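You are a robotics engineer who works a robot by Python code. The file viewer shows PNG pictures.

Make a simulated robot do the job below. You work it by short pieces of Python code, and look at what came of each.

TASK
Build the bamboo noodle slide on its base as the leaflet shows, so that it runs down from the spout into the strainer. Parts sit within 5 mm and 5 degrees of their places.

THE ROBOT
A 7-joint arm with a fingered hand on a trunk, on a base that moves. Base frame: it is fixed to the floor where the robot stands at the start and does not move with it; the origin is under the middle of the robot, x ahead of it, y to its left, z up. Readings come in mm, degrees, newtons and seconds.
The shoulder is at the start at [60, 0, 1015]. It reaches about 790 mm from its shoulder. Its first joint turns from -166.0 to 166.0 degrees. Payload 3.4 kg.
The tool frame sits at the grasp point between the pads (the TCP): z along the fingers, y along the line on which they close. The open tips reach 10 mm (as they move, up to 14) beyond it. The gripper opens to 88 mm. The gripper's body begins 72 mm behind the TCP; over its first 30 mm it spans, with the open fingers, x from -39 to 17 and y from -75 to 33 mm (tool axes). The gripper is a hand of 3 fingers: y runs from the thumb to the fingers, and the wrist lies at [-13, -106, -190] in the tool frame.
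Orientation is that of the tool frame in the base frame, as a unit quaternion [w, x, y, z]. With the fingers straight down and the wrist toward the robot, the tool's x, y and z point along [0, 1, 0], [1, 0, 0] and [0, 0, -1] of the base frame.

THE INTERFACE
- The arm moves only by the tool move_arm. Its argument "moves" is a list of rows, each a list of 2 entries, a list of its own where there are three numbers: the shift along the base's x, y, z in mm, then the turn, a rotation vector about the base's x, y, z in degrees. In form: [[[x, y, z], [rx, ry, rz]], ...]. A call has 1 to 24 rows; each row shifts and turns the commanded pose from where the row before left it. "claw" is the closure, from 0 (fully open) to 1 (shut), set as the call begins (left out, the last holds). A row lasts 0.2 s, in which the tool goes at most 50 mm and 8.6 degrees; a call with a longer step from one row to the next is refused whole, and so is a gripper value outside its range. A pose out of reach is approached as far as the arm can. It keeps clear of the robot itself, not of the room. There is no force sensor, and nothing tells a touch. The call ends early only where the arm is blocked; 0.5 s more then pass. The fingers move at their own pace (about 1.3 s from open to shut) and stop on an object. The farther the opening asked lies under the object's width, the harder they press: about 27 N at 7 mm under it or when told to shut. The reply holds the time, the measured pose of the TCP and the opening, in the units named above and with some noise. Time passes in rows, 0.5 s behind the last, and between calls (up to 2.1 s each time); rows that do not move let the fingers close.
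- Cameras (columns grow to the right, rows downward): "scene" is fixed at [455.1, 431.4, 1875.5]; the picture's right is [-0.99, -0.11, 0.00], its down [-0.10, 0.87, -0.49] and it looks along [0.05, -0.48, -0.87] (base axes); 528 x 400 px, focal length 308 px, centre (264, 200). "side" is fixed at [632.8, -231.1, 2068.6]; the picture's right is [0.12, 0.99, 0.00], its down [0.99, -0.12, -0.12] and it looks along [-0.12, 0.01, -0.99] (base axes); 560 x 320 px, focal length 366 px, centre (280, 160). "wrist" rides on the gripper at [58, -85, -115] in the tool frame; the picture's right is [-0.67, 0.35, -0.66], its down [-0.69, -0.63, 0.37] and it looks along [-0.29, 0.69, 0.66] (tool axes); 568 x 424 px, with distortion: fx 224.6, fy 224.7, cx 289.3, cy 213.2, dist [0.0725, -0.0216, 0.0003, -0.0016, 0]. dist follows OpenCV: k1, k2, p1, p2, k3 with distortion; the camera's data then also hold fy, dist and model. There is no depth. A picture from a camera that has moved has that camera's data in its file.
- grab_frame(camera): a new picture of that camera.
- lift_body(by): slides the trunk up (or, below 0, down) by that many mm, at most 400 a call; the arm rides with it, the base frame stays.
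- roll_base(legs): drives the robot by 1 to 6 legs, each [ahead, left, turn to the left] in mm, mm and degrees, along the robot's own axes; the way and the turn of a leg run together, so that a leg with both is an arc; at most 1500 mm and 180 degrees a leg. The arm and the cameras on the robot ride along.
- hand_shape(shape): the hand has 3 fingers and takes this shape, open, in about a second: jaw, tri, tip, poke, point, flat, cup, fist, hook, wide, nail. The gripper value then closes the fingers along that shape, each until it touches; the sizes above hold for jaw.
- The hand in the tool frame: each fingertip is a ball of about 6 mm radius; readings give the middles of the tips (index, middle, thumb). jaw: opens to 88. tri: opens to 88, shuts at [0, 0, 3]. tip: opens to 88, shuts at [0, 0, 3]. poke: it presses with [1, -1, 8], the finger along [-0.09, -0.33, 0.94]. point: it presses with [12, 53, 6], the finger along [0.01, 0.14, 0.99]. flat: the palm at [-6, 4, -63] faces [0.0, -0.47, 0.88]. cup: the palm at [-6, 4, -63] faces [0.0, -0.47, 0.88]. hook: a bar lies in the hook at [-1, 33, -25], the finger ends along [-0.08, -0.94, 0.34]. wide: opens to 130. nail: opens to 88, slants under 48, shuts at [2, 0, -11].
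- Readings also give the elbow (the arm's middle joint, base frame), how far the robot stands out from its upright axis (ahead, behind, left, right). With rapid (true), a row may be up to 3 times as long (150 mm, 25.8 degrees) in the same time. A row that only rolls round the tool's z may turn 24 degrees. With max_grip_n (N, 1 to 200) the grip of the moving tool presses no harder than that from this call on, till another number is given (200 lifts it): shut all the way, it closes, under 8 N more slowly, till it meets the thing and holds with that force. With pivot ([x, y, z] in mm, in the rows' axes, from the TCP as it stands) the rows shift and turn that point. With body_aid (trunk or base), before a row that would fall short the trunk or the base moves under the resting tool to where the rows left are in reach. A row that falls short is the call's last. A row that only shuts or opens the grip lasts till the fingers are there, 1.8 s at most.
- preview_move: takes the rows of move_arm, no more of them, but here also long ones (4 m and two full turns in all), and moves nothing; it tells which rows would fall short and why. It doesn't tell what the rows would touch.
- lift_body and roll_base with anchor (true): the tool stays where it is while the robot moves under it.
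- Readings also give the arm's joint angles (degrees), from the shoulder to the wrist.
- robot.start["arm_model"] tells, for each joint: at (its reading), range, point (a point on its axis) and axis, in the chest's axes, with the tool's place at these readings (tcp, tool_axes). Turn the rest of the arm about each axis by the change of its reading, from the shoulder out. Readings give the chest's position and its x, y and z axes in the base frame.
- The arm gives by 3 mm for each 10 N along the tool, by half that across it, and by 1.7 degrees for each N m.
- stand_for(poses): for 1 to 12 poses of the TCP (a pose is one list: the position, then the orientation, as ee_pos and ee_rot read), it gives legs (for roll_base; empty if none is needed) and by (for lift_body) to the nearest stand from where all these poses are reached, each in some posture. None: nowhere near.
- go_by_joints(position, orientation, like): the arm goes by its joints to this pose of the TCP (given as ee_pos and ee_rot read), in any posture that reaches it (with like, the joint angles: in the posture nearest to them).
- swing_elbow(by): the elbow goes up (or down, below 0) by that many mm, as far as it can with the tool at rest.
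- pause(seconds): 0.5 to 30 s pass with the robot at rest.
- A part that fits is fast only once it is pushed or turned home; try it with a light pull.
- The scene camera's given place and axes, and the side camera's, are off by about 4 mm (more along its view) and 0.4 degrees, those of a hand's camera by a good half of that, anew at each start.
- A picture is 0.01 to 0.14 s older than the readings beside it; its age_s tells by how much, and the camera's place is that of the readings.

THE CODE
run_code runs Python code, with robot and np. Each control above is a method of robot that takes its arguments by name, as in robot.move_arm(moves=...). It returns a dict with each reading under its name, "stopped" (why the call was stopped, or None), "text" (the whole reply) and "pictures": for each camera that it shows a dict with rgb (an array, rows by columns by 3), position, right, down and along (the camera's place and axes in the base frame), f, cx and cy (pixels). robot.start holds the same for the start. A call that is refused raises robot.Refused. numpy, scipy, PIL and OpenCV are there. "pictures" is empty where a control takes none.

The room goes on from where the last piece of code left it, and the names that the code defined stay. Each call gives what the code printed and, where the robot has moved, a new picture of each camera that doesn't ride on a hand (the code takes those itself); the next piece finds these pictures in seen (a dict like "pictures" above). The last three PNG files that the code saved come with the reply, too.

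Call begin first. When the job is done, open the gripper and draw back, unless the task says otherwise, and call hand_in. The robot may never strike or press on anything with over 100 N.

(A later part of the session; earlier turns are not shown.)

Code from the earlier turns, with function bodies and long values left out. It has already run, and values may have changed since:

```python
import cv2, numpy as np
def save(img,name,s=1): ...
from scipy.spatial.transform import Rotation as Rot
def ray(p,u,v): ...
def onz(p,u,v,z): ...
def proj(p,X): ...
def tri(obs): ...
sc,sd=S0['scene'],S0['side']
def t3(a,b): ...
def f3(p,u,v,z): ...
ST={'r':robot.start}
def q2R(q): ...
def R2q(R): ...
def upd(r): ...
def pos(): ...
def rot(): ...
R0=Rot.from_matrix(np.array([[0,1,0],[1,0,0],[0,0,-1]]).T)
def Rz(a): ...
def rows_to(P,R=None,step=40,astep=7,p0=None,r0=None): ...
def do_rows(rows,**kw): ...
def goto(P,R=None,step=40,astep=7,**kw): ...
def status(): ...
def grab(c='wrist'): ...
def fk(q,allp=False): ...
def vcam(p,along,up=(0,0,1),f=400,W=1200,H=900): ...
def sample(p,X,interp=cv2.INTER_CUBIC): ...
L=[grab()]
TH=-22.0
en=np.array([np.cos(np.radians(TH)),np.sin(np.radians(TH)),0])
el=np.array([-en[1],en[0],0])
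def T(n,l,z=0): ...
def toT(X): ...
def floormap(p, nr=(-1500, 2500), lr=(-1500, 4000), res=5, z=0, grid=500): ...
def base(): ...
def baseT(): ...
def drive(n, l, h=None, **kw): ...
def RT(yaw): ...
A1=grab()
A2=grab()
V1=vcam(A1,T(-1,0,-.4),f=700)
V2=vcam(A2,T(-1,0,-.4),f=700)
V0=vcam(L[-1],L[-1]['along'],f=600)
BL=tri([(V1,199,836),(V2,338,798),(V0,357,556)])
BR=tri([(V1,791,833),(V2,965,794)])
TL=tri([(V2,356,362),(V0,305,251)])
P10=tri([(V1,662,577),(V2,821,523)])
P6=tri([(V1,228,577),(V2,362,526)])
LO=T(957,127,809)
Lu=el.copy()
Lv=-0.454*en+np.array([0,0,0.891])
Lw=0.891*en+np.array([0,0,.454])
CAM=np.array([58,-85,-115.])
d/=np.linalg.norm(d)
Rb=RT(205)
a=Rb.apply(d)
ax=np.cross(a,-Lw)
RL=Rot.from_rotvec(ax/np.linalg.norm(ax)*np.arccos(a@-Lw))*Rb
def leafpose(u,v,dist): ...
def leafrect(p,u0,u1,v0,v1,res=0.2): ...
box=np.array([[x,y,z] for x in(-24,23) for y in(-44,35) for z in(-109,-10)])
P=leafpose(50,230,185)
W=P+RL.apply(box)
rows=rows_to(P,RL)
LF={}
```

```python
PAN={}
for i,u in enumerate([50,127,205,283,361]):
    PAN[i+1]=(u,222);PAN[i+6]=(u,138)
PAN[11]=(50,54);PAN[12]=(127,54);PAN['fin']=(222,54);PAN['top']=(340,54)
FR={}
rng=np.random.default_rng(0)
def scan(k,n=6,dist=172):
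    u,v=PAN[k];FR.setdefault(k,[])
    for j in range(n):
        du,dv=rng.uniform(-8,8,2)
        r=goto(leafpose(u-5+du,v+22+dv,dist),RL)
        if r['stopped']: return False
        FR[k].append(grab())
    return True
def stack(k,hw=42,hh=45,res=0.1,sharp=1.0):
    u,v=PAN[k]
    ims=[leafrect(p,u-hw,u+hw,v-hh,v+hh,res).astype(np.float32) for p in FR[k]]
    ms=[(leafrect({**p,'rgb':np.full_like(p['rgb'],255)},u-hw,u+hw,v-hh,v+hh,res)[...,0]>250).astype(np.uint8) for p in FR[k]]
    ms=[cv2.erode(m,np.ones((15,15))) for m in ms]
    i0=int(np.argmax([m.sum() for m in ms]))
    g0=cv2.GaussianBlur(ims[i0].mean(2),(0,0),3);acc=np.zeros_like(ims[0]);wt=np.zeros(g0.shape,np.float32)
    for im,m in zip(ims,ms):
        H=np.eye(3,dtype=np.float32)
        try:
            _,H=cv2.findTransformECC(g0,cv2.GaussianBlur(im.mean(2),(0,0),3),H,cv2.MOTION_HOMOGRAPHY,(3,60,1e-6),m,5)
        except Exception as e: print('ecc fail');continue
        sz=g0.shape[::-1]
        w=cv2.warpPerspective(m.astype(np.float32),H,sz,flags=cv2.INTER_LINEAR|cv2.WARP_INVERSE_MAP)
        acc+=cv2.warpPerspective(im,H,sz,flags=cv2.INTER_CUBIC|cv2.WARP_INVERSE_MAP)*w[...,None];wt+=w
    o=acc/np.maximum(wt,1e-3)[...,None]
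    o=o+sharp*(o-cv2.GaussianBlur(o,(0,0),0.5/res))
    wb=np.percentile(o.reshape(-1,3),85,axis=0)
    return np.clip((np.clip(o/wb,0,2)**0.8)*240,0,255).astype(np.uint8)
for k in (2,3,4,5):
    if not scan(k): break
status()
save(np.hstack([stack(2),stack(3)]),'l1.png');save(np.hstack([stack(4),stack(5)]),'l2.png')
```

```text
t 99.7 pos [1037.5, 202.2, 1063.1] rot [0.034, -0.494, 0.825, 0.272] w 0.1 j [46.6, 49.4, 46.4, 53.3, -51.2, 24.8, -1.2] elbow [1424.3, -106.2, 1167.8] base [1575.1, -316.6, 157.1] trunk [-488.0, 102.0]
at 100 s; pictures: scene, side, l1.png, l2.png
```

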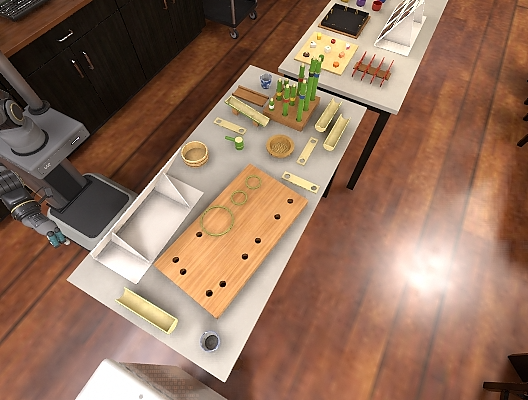

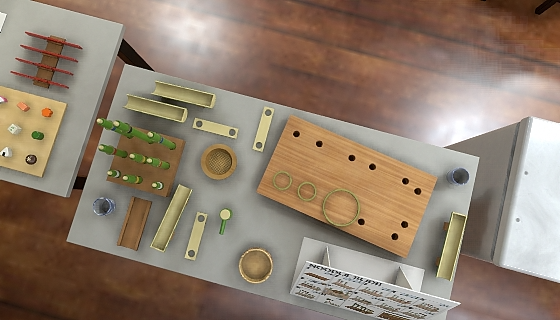

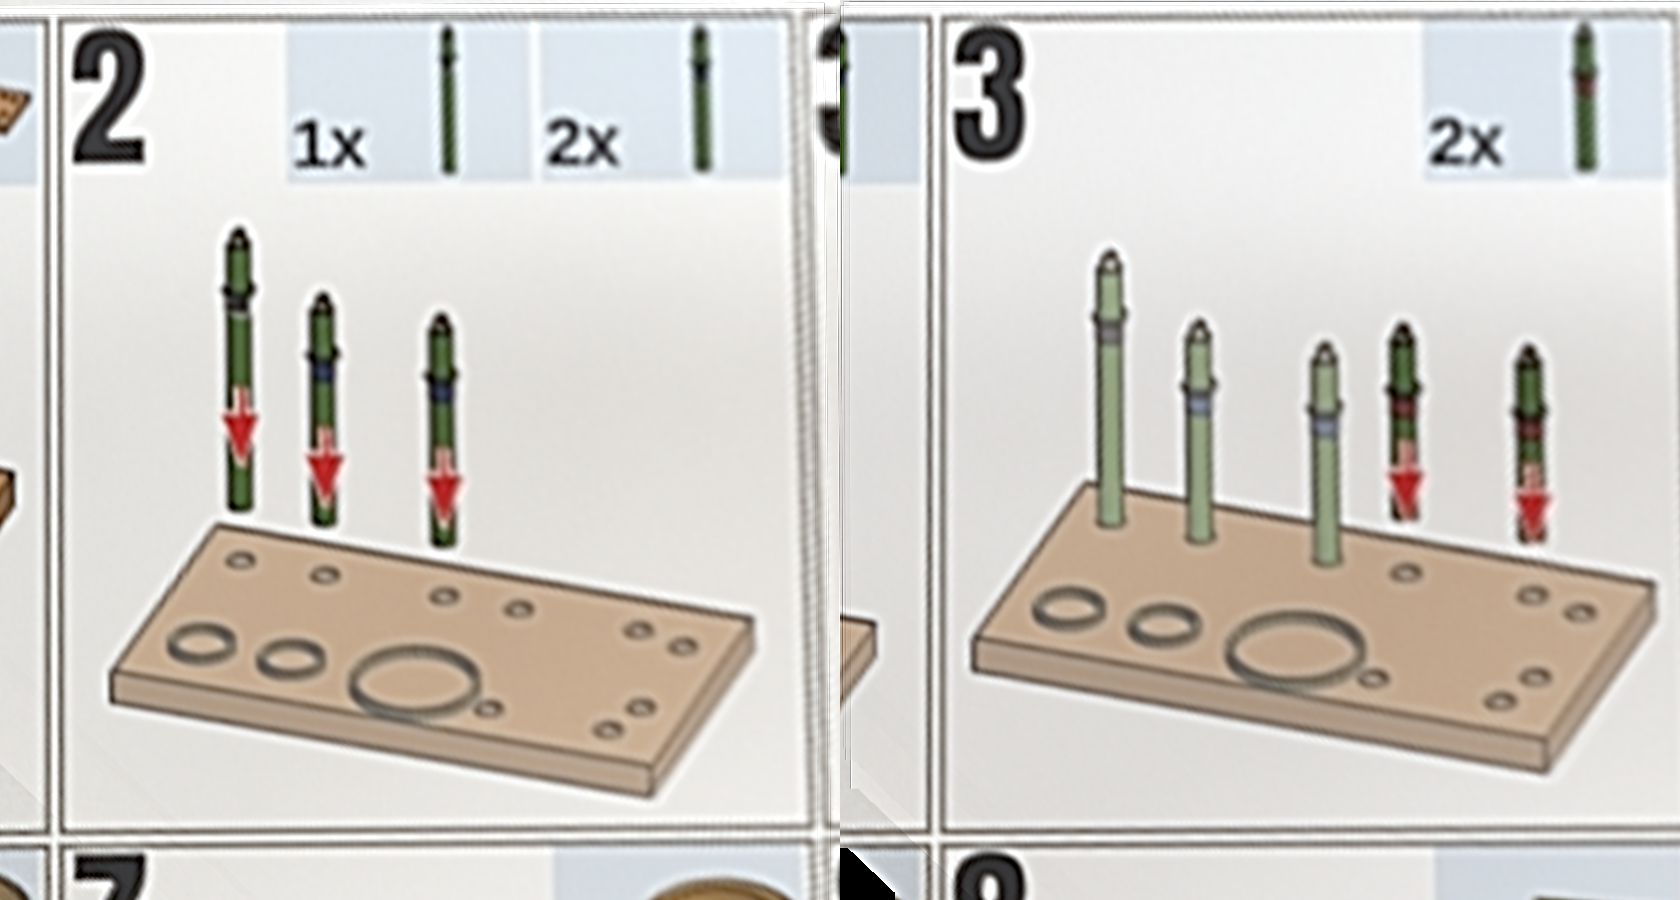

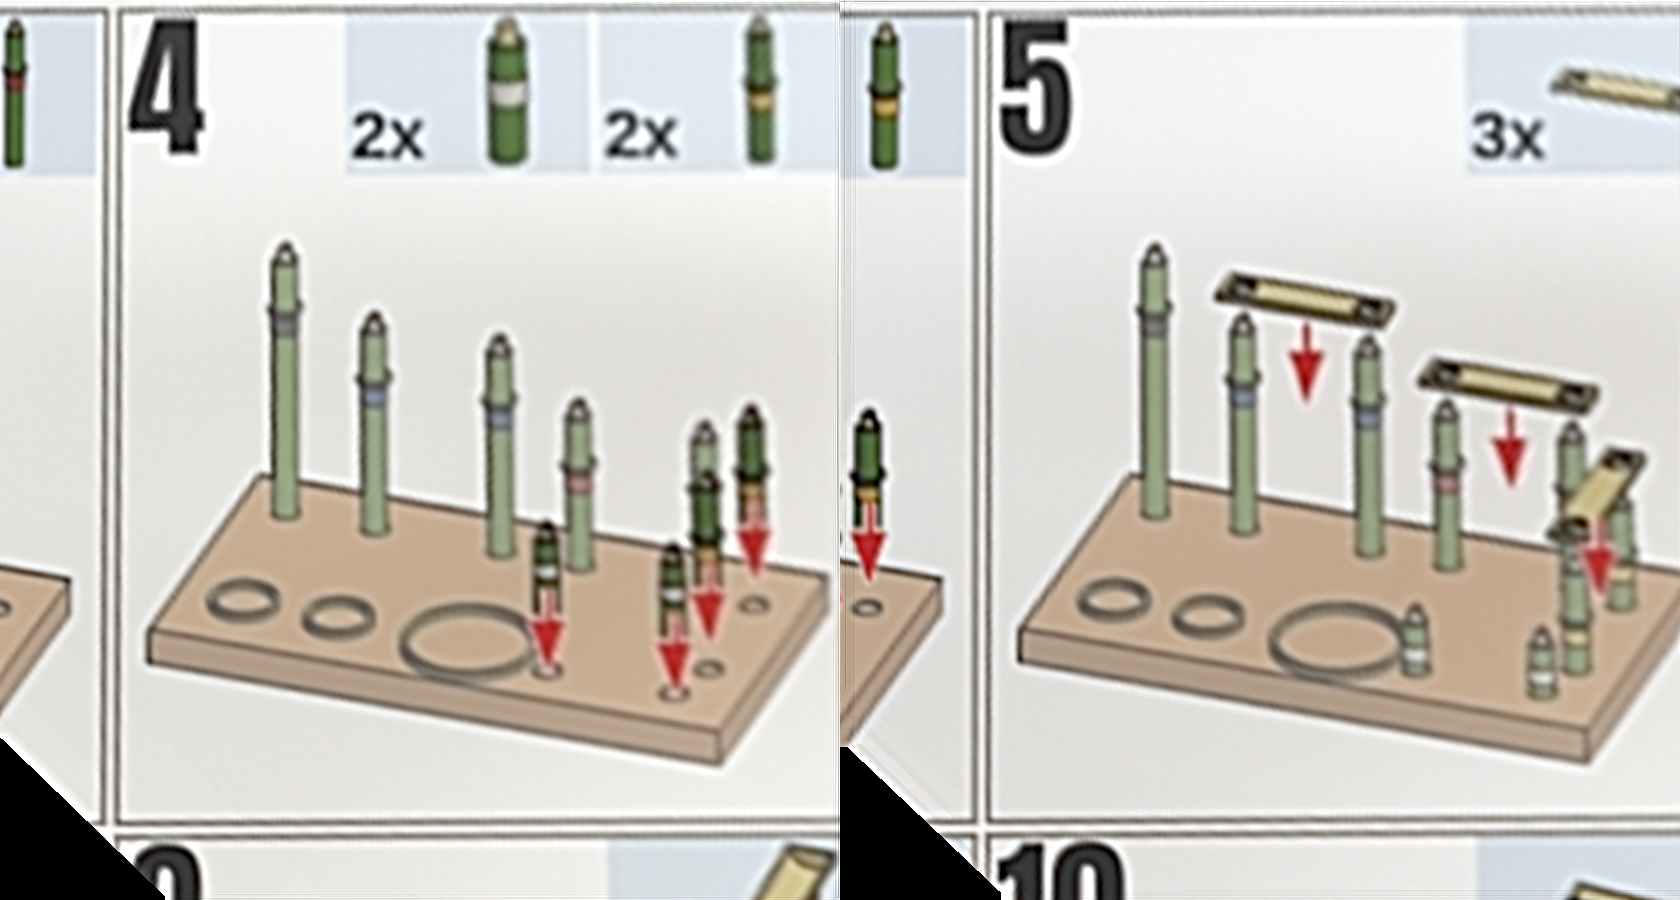

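```python
for i,u in enumerate([48,130,212,294,376]):
    PAN[i+1]=(u,222);PAN[i+6]=(u,138)
PAN[11]=(48,54);PAN[12]=(130,54);PAN['fin']=(232,54);PAN['top']=(355,54)
for k in (10,9,8,7,6):
    if not scan(k,n=8): break
status()
save(np.hstack([stack(6),stack(7)]),'l1.png');save(np.hstack([stack(8),stack(9)]),'l2.png');save(np.hstack([stack(10),stack(5)]),'l3.png')
```

```text
t 133.7 pos [964.9, -93.9, 982.3] rot [0.032, -0.493, 0.825, 0.274] w 0.1 j [-57.1, 42.4, -62.3, 95.1, -11.4, 4.8, 32.4] elbow [1350.5, -374.3, 1198.8] base [1575.1, -316.6, 157.1] trunk [-488.0, 102.0]
at 134 s; pictures: scene, side, l1.png, l2.png, l3.png
```

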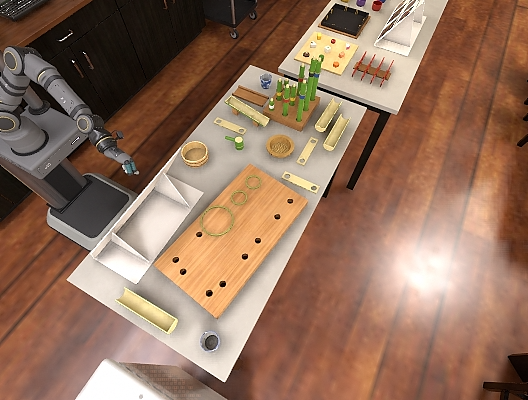

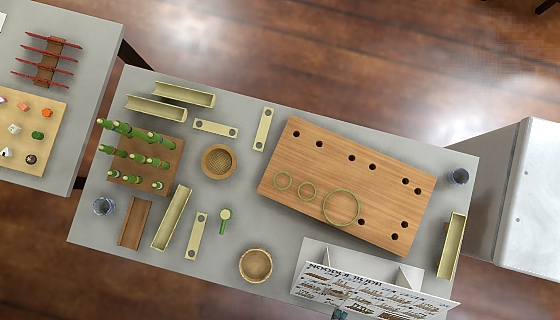

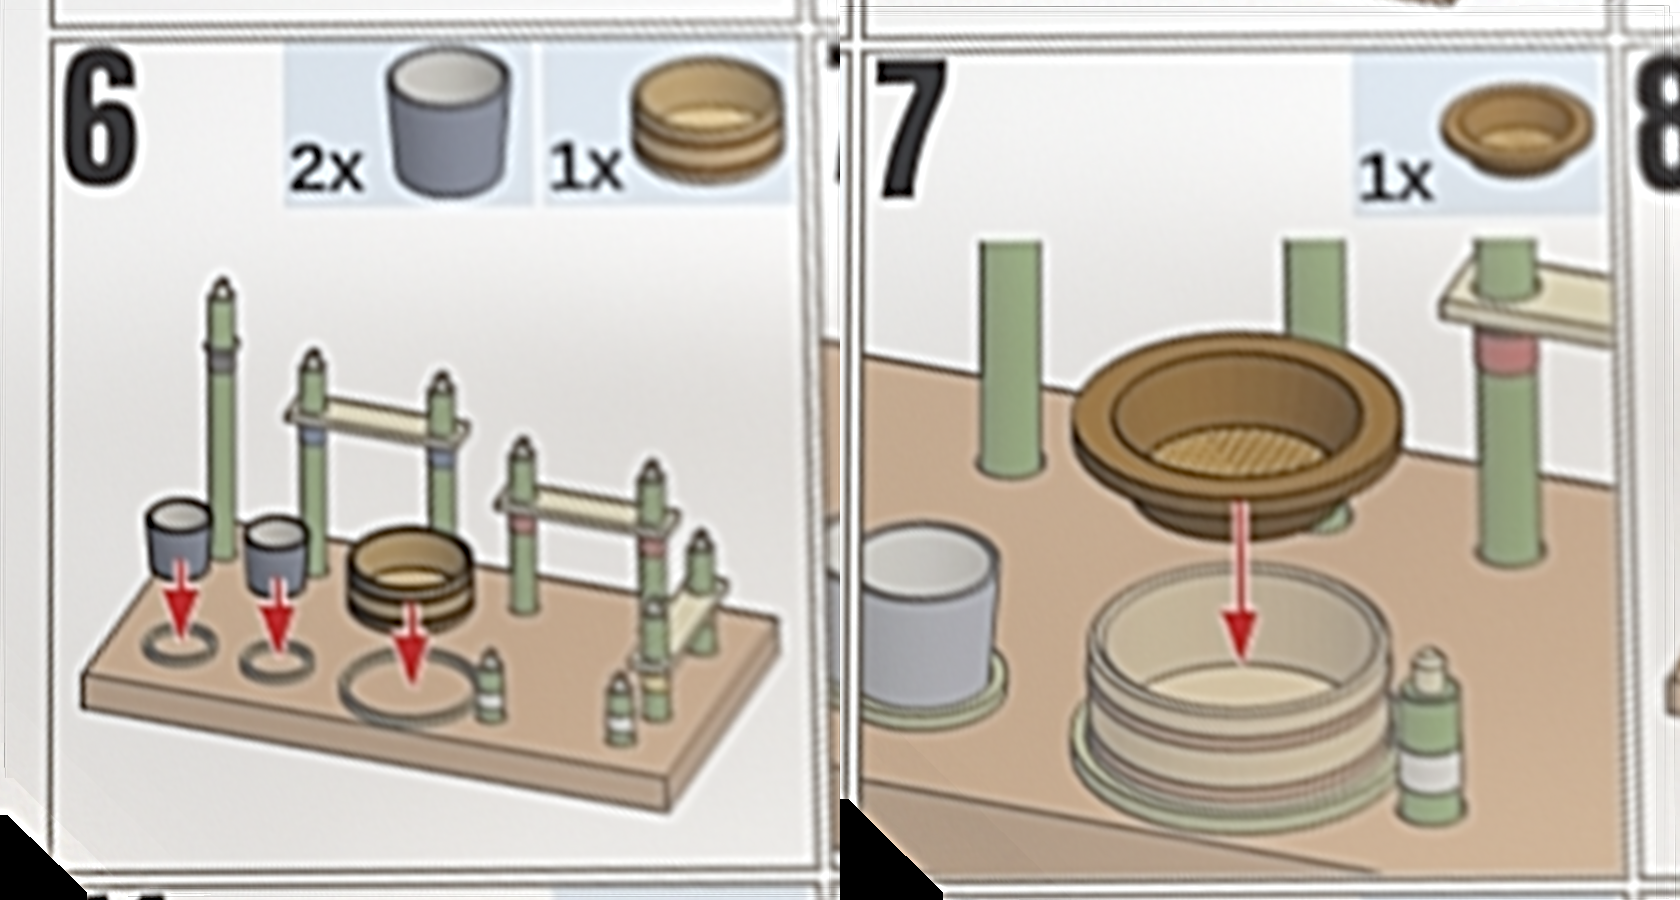

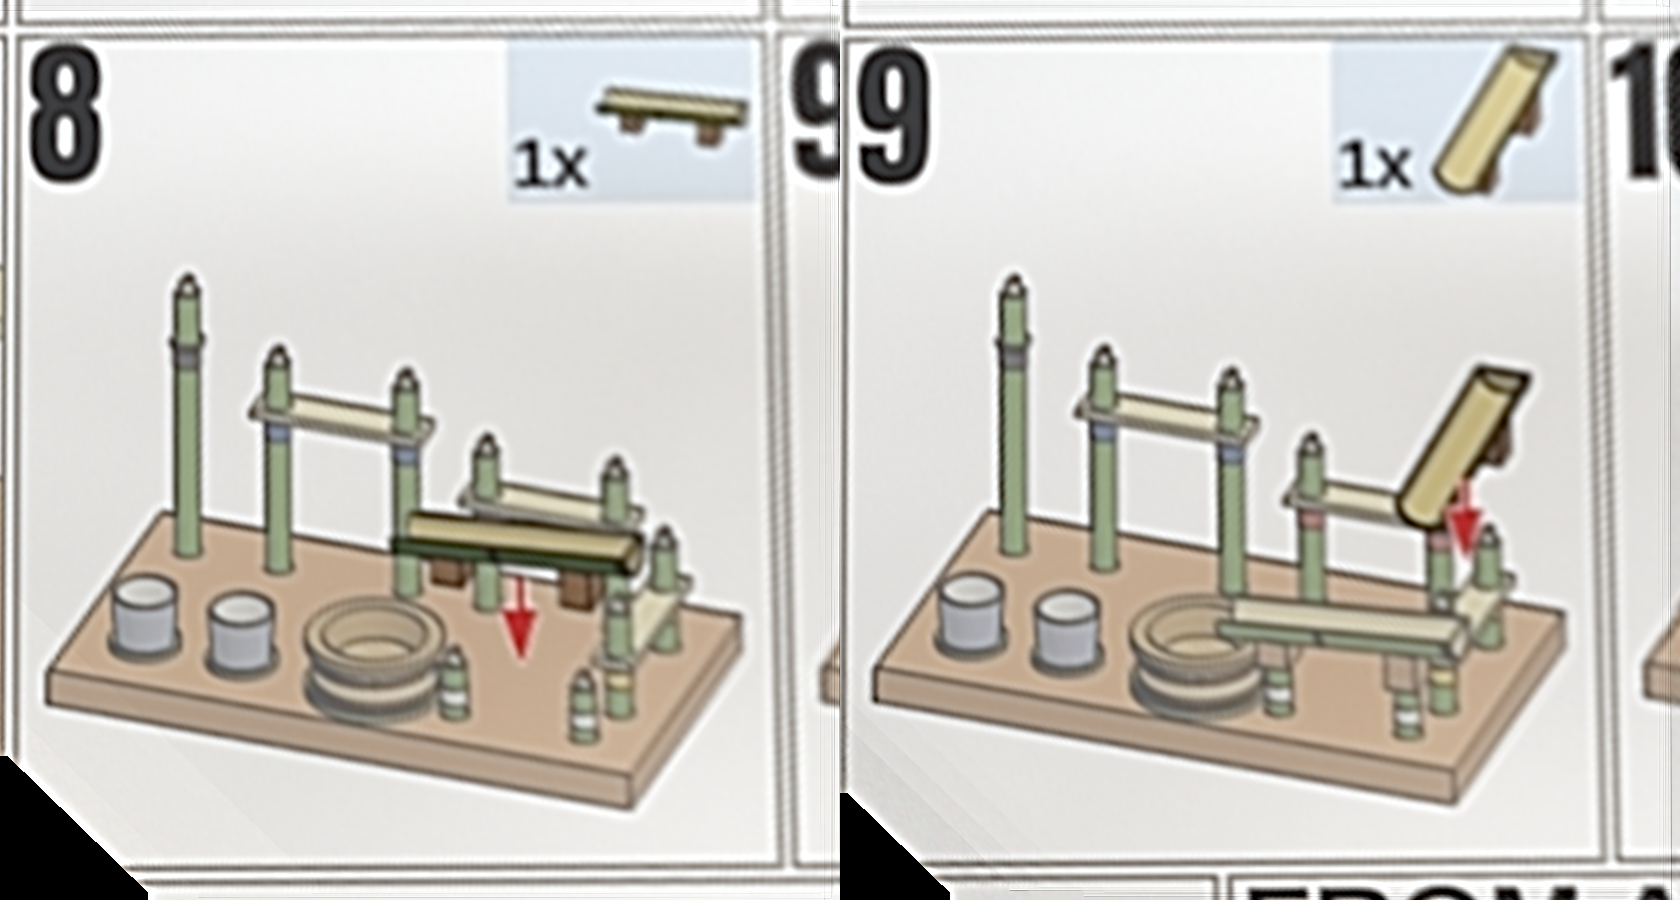

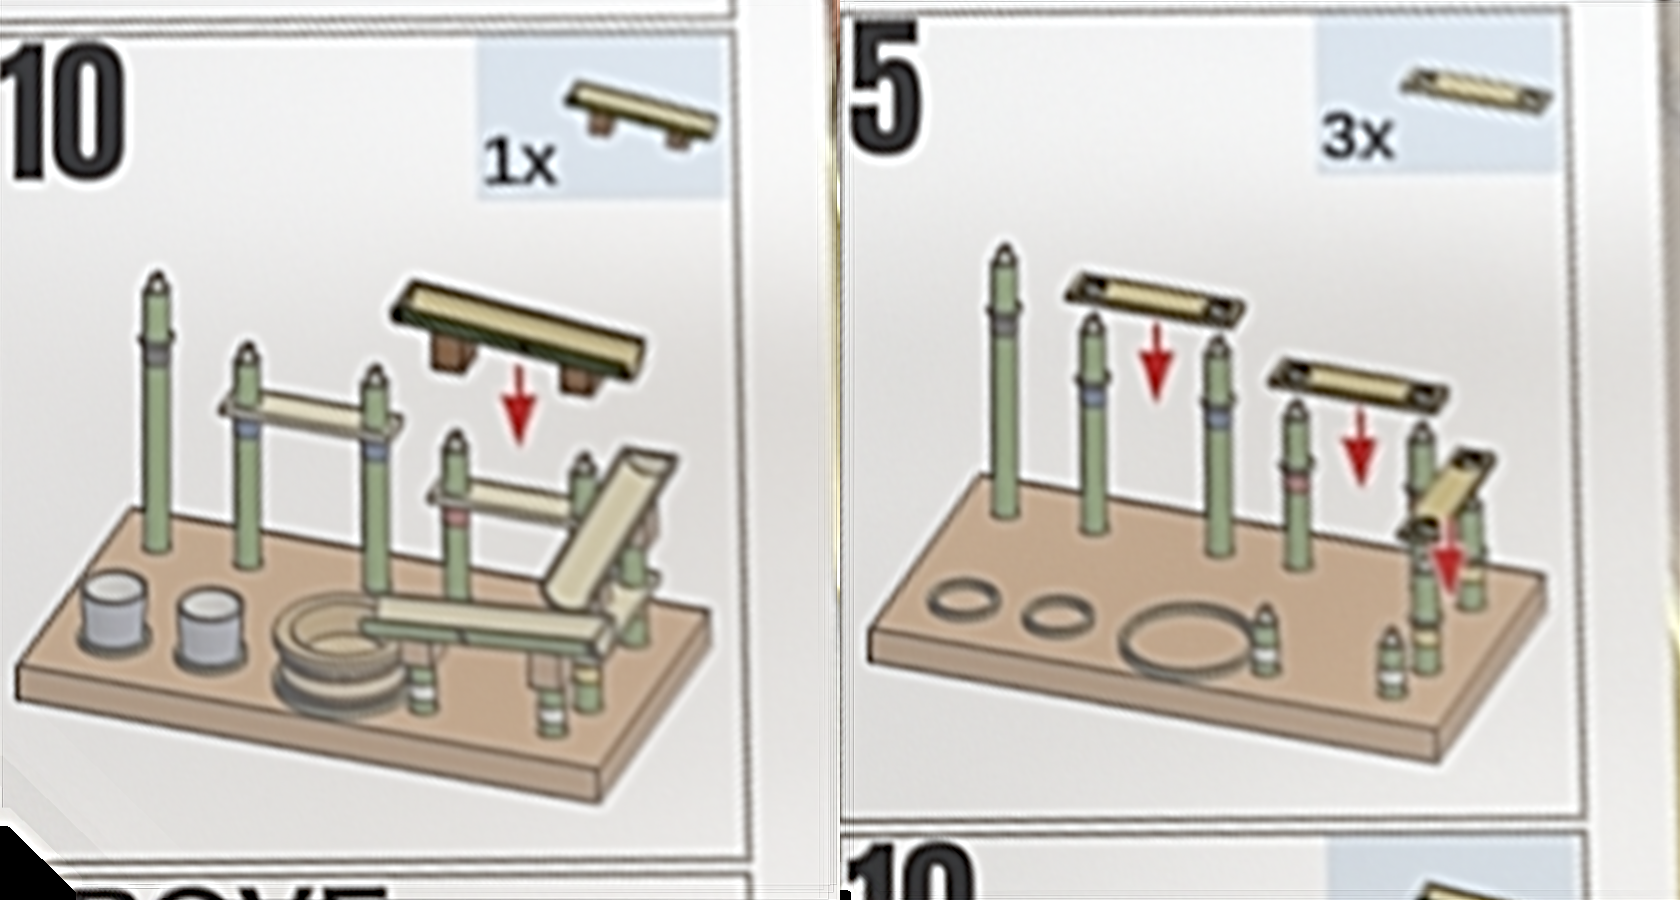

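```python
PAN['top']=(345,54);PAN['fin']=(226,54)
for k in (11,12,'fin','top'):
    if not scan(k,n=8,dist=176): break
status()
goto(leafpose(300,150,260),RL)
save(np.hstack([stack(11),stack(12)]),'l1.png');save(stack('fin',hw=62,res=.08),'l2.png');save(stack('top',hw=66,res=.08),'l3.png')
```

```text
t 158.9 pos [1109.2, 155.7, 914.5] rot [0.035, -0.497, 0.824, 0.272] w 0.1 j [-10.8, 46.2, -50.7, 96.5, -45.6, -31.6, 48.2] elbow [1328.8, -226.8, 1179.7] base [1575.1, -316.6, 157.1] trunk [-488.0, 102.0]
at 160 s; pictures: scene, side, l1.png, l2.png, l3.png
```

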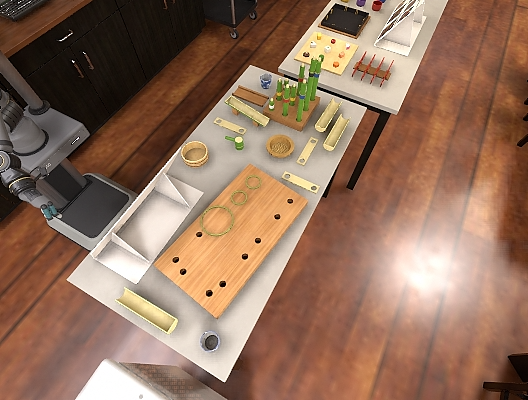

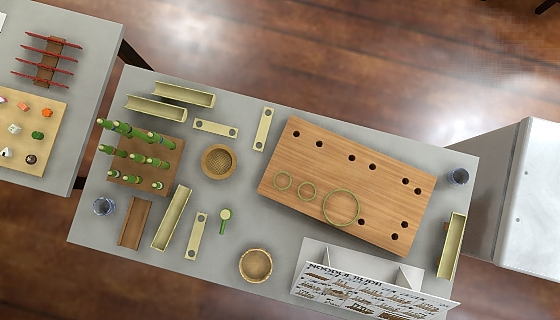

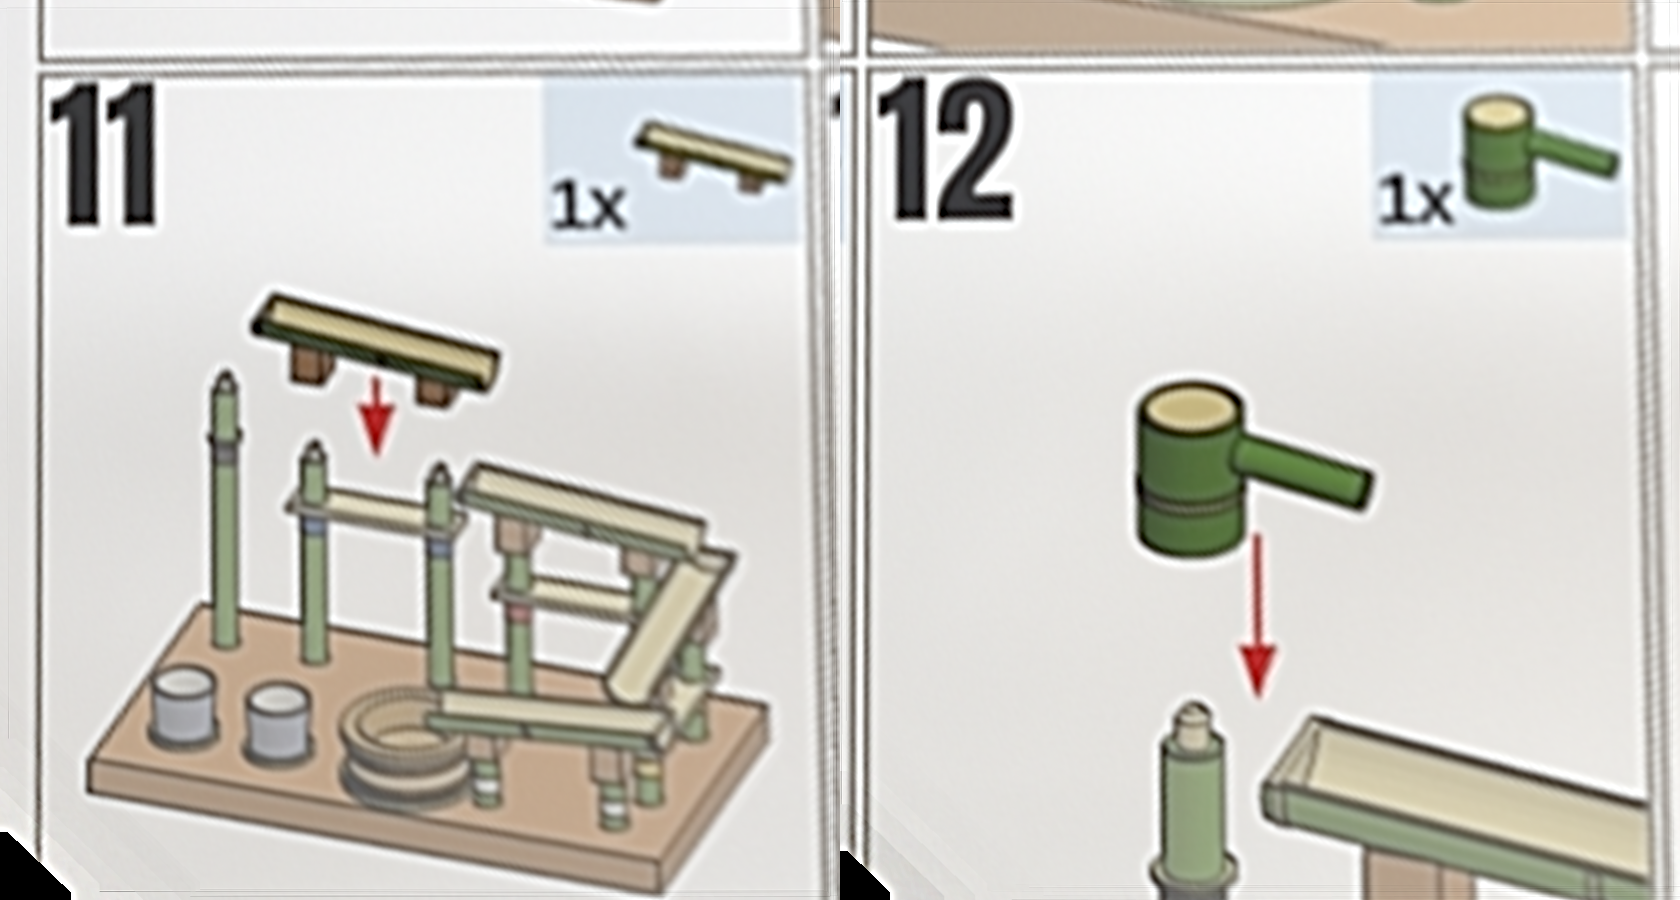

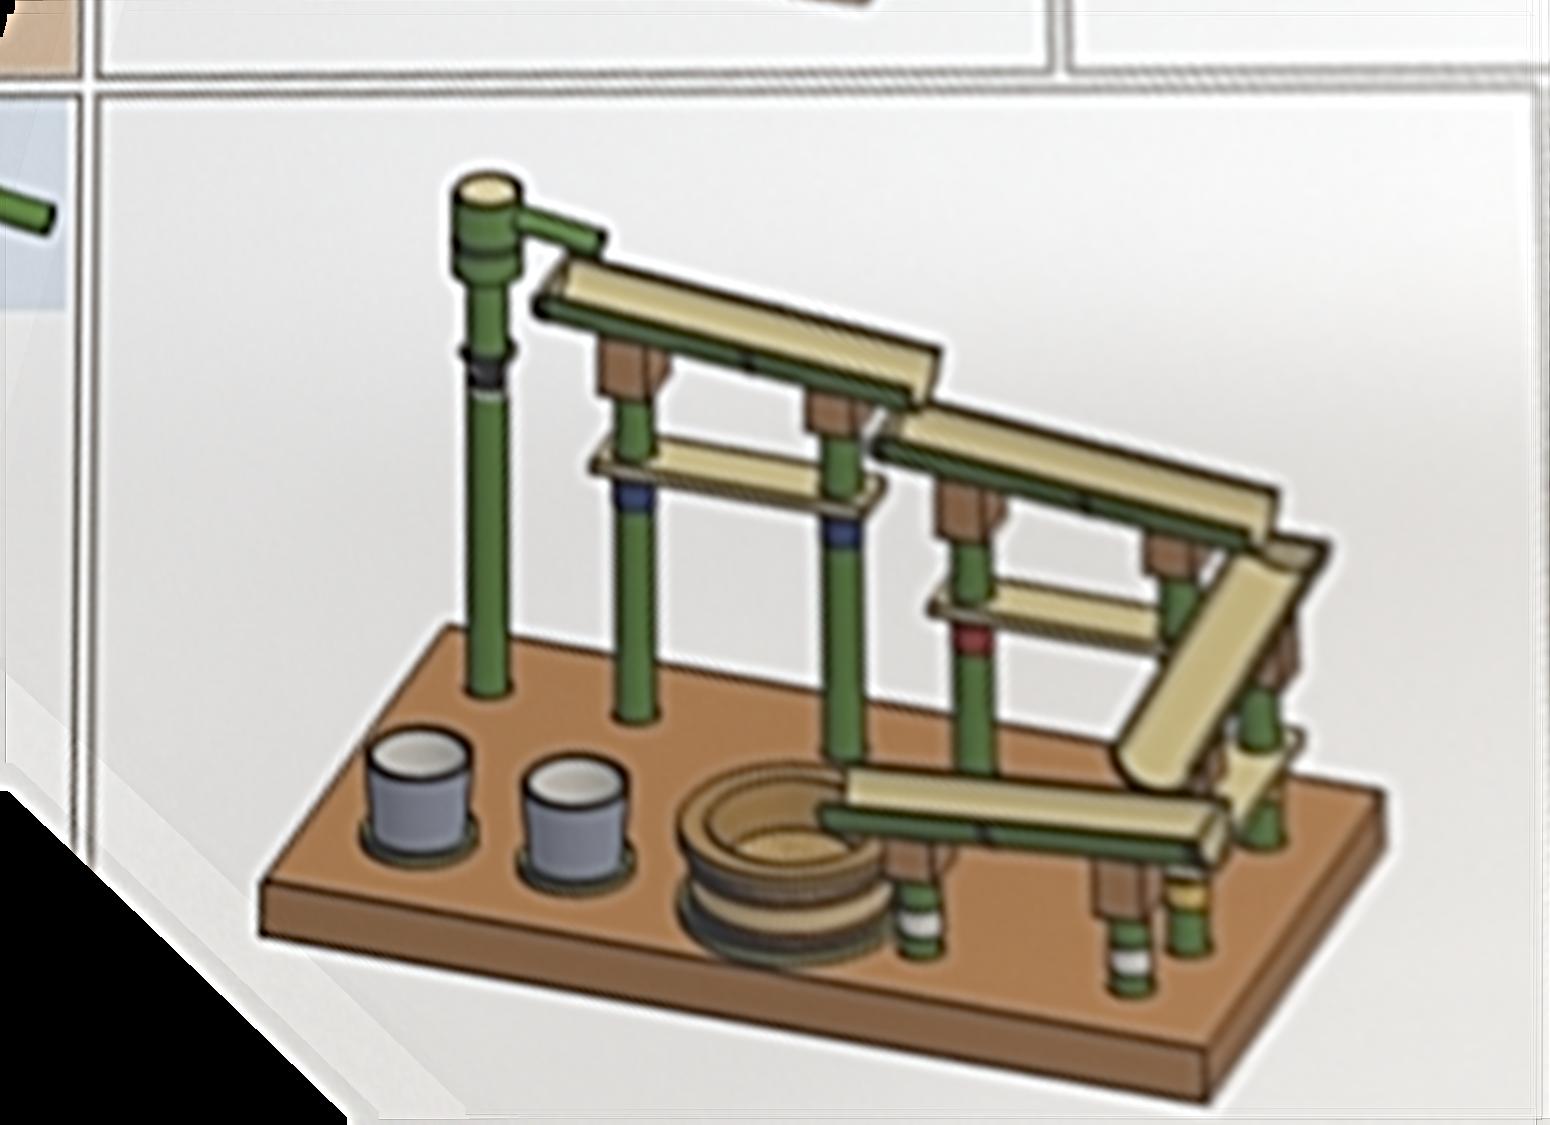

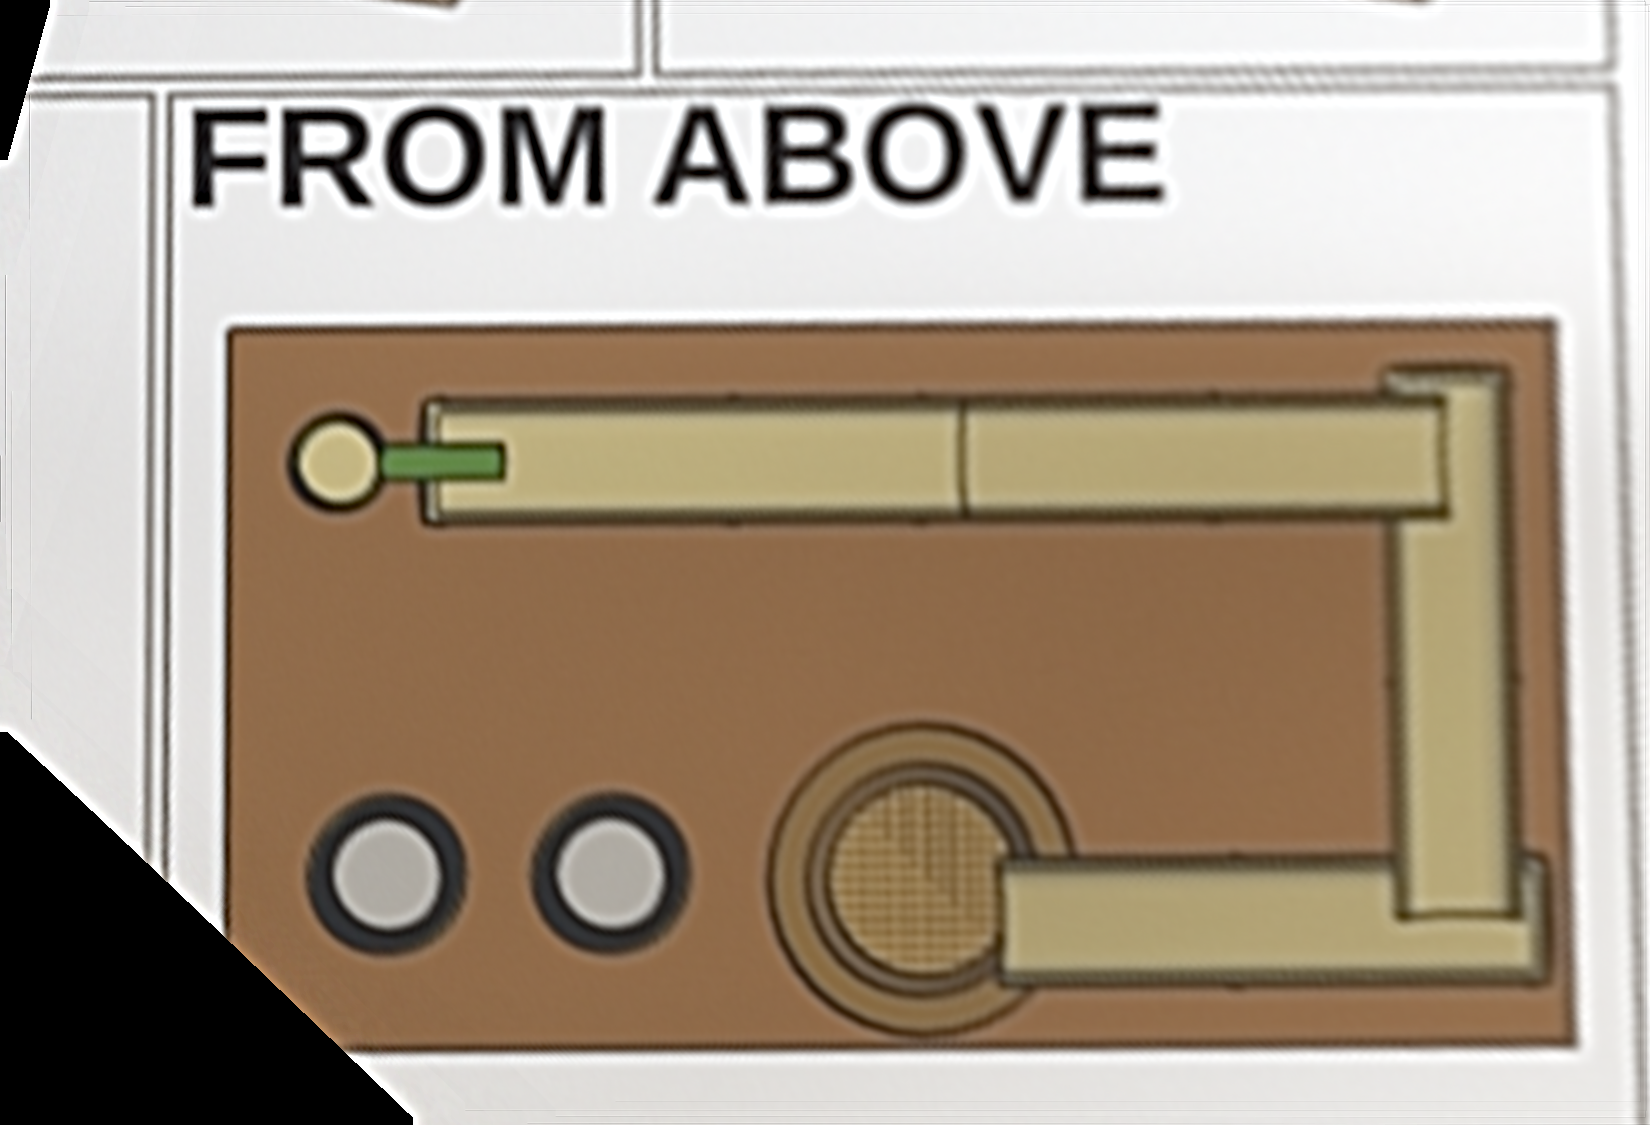

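```python
import pickle
pickle.dump(FR,open('leaf.pkl','wb'))
goto(T(1200,300,1120),RT(190));status()
drive(1420,-250,180);status()
rows=rows_to(T(1010,-200,1010),RT(190));print(robot.preview_move(moves=rows)['text'])
do_rows(rows);status()
B=[grab()]
save(vcam(B[-1],T(-1,-.3,-.9),f=650)['rgb'],'l1.png')
goto(T(1010,-400,1010),RT(190));B.append(grab())
save(vcam(B[-1],T(-1,-.3,-.9),f=650)['rgb'],'l2.png')
goto(T(1040,60,980),RT(180));B.append(grab())
save(vcam(B[-1],T(-1,-.5,-.9),f=650)['rgb'],'l3.png')
status()
```

```text
t 163.8 pos [1225.3, -172.5, 1123.5] rot [-0.002, -0.629, 0.778, 0.0] w 0.1 j [37.4, -28.9, 18.6, 113.7, -150.6, -62.6, 144.9] elbow [1558.2, -387.2, 1260.7] base [1575.1, -316.6, 157.1] trunk [-488.0, 102.0]
baseT [1423.9 -252.9  180.9]
t 167.5 pos [872.6, -628.7, 1123.6] rot [-0.003, -0.637, 0.771, 0.0] w 0.1 j [37.3, -29.1, 18.5, 113.8, -150.5, -62.6, 144.9] elbow [1211.7, -832.7, 1261.5] base [1225.5, -767.9, 158.9] trunk [-488.0, 102.0]
every row is in reach
fingertips at the last pose, as now bent (base frame): [[865.0, -568.0, 1058.0], [870.0, -556.0, 1058.0], [844.0, -575.0, 1027.0]]
t 169.0 pos [861.1, -563.3, 1007.9] rot [0.002, -0.63, 0.776, 0.0] w 0.1 j [40.8, -16.0, 19.1, 125.4, -144.9, -41.9, 128.9] elbow [1179.5, -788.2, 1276.3] base [1225.6, -767.8, 158.9] trunk [-488.0, 102.0]
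t 174.0 pos [988.1, -330.8, 982.0] rot [0.001, -0.558, 0.83, 0.002] w 0.1 j [61.6, 13.4, 5.5, 99.4, -142.1, -50.9, 104.0] elbow [1153.8, -653.1, 1257.2] base [1225.6, -767.8, 158.9] trunk [-488.0, 102.0]
at 174 s; pictures: scene, side, l1.png, l2.png, l3.png
```

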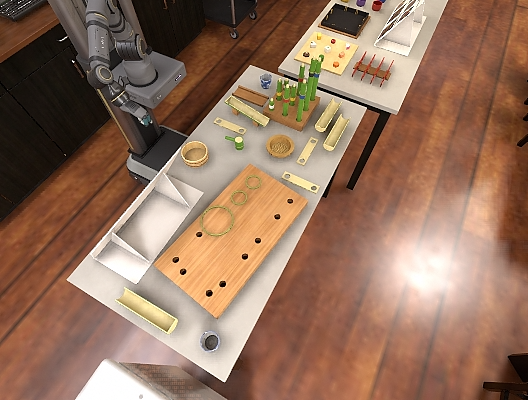

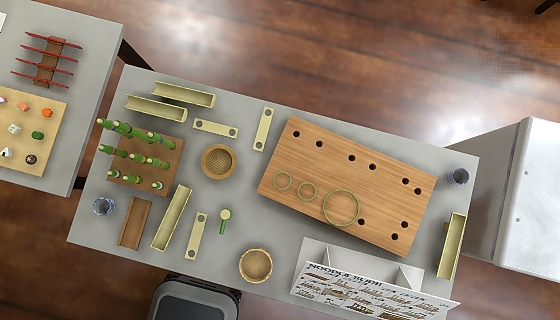

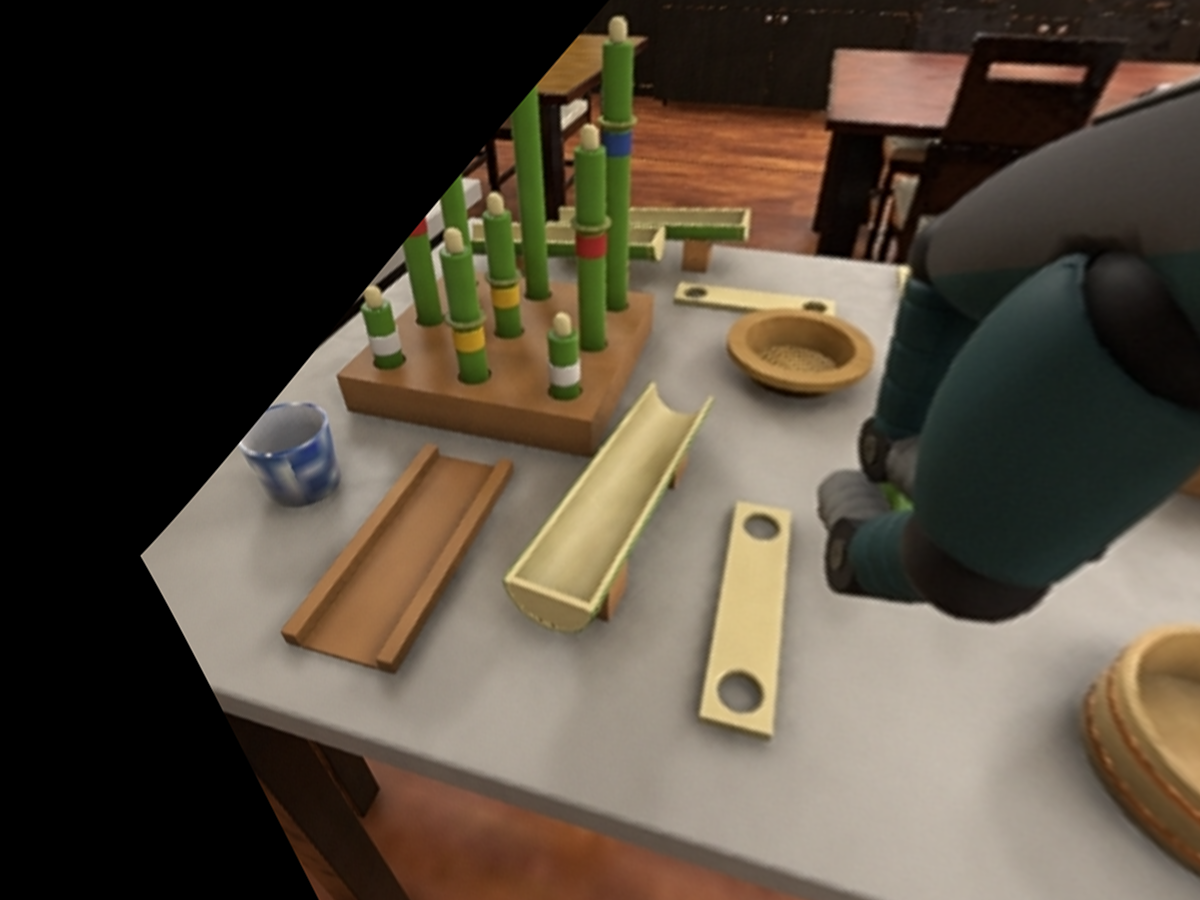

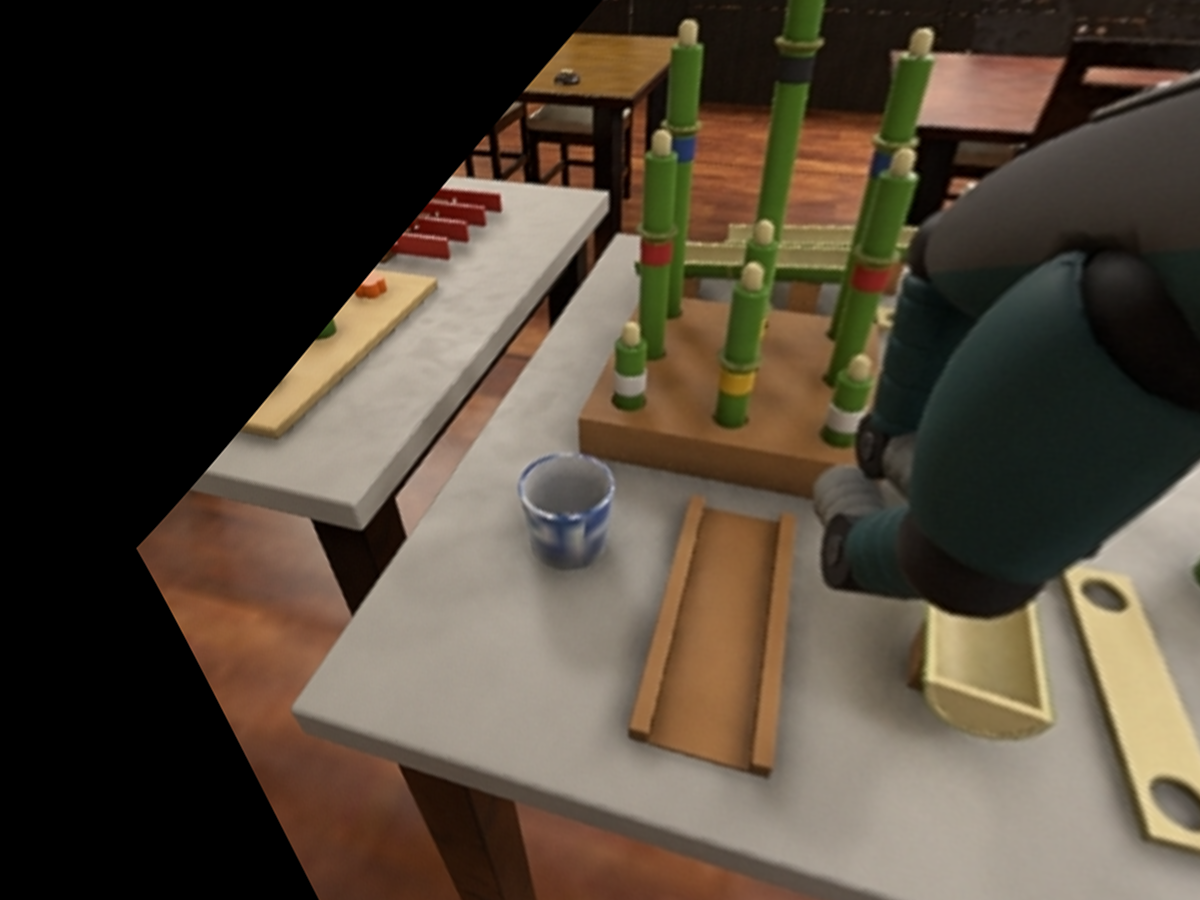

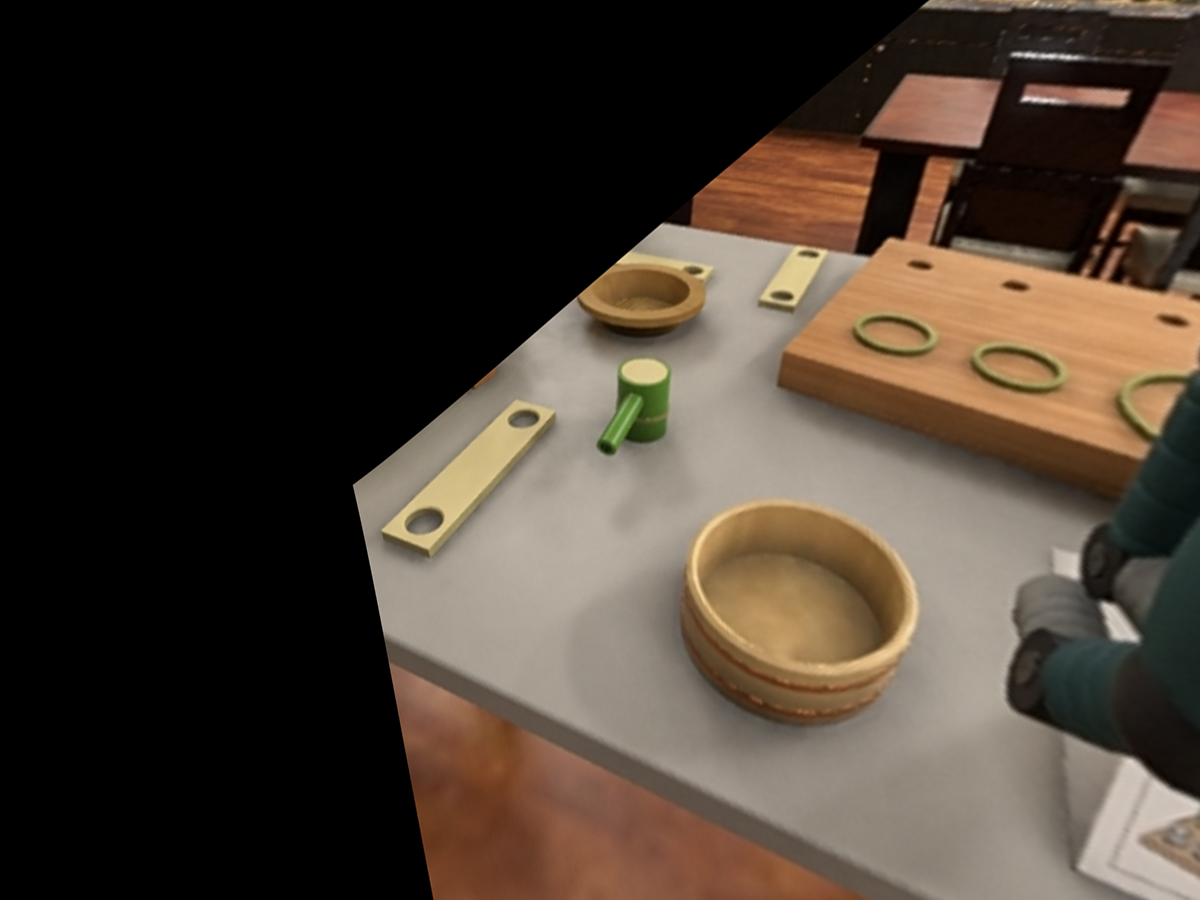

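```python
goto(T(1080,-100,1150),RT(190))
drive(1560,-400,180)
def bodypose(x,y,z,yaw):
    b=base();Rb=Rz(b[2]);return Rb.apply([x,y,z])+[b[0],b[1],0],Rb*Rz(yaw)*R0
P,R=bodypose(300,-60,1180,15);goto(P,R);status()
try:
    upd(robot.go_by_joints(position=P.tolist(),orientation=R2q(R),like=[47.5,-33.6,6.6,107.2,33.8,84.2,-52.8]))
except Exception as e: print(e)
status();print(ST['r']['stands out'])
```

```text
baseT [1561.7 -400.6  179.7]
t 179.1 pos [1045.3, -788.3, 1180.1] rot [-0.001, -0.662, 0.75, 0.0] w 0.1 j [52.9, -34.4, 8.2, 107.4, -143.7, -86.6, 124.1] elbow [1268.1, -1052.4, 1250.8] base [1297.9, -956.3, 157.8] trunk [-488.0, 102.0]
it found no way there; nothing moved
t 179.1 pos [1045.3, -788.3, 1180.1] rot [-0.001, -0.662, 0.75, 0.0] w 0.1 j [52.9, -34.4, 8.2, 107.4, -143.7, -86.6, 124.1] elbow [1268.1, -1052.4, 1250.8] base [1297.9, -956.3, 157.8] trunk [-488.0, 102.0]
[335.0, 278.0, 270.0, 281.0]
at 179 s; pictures: scene, side
```

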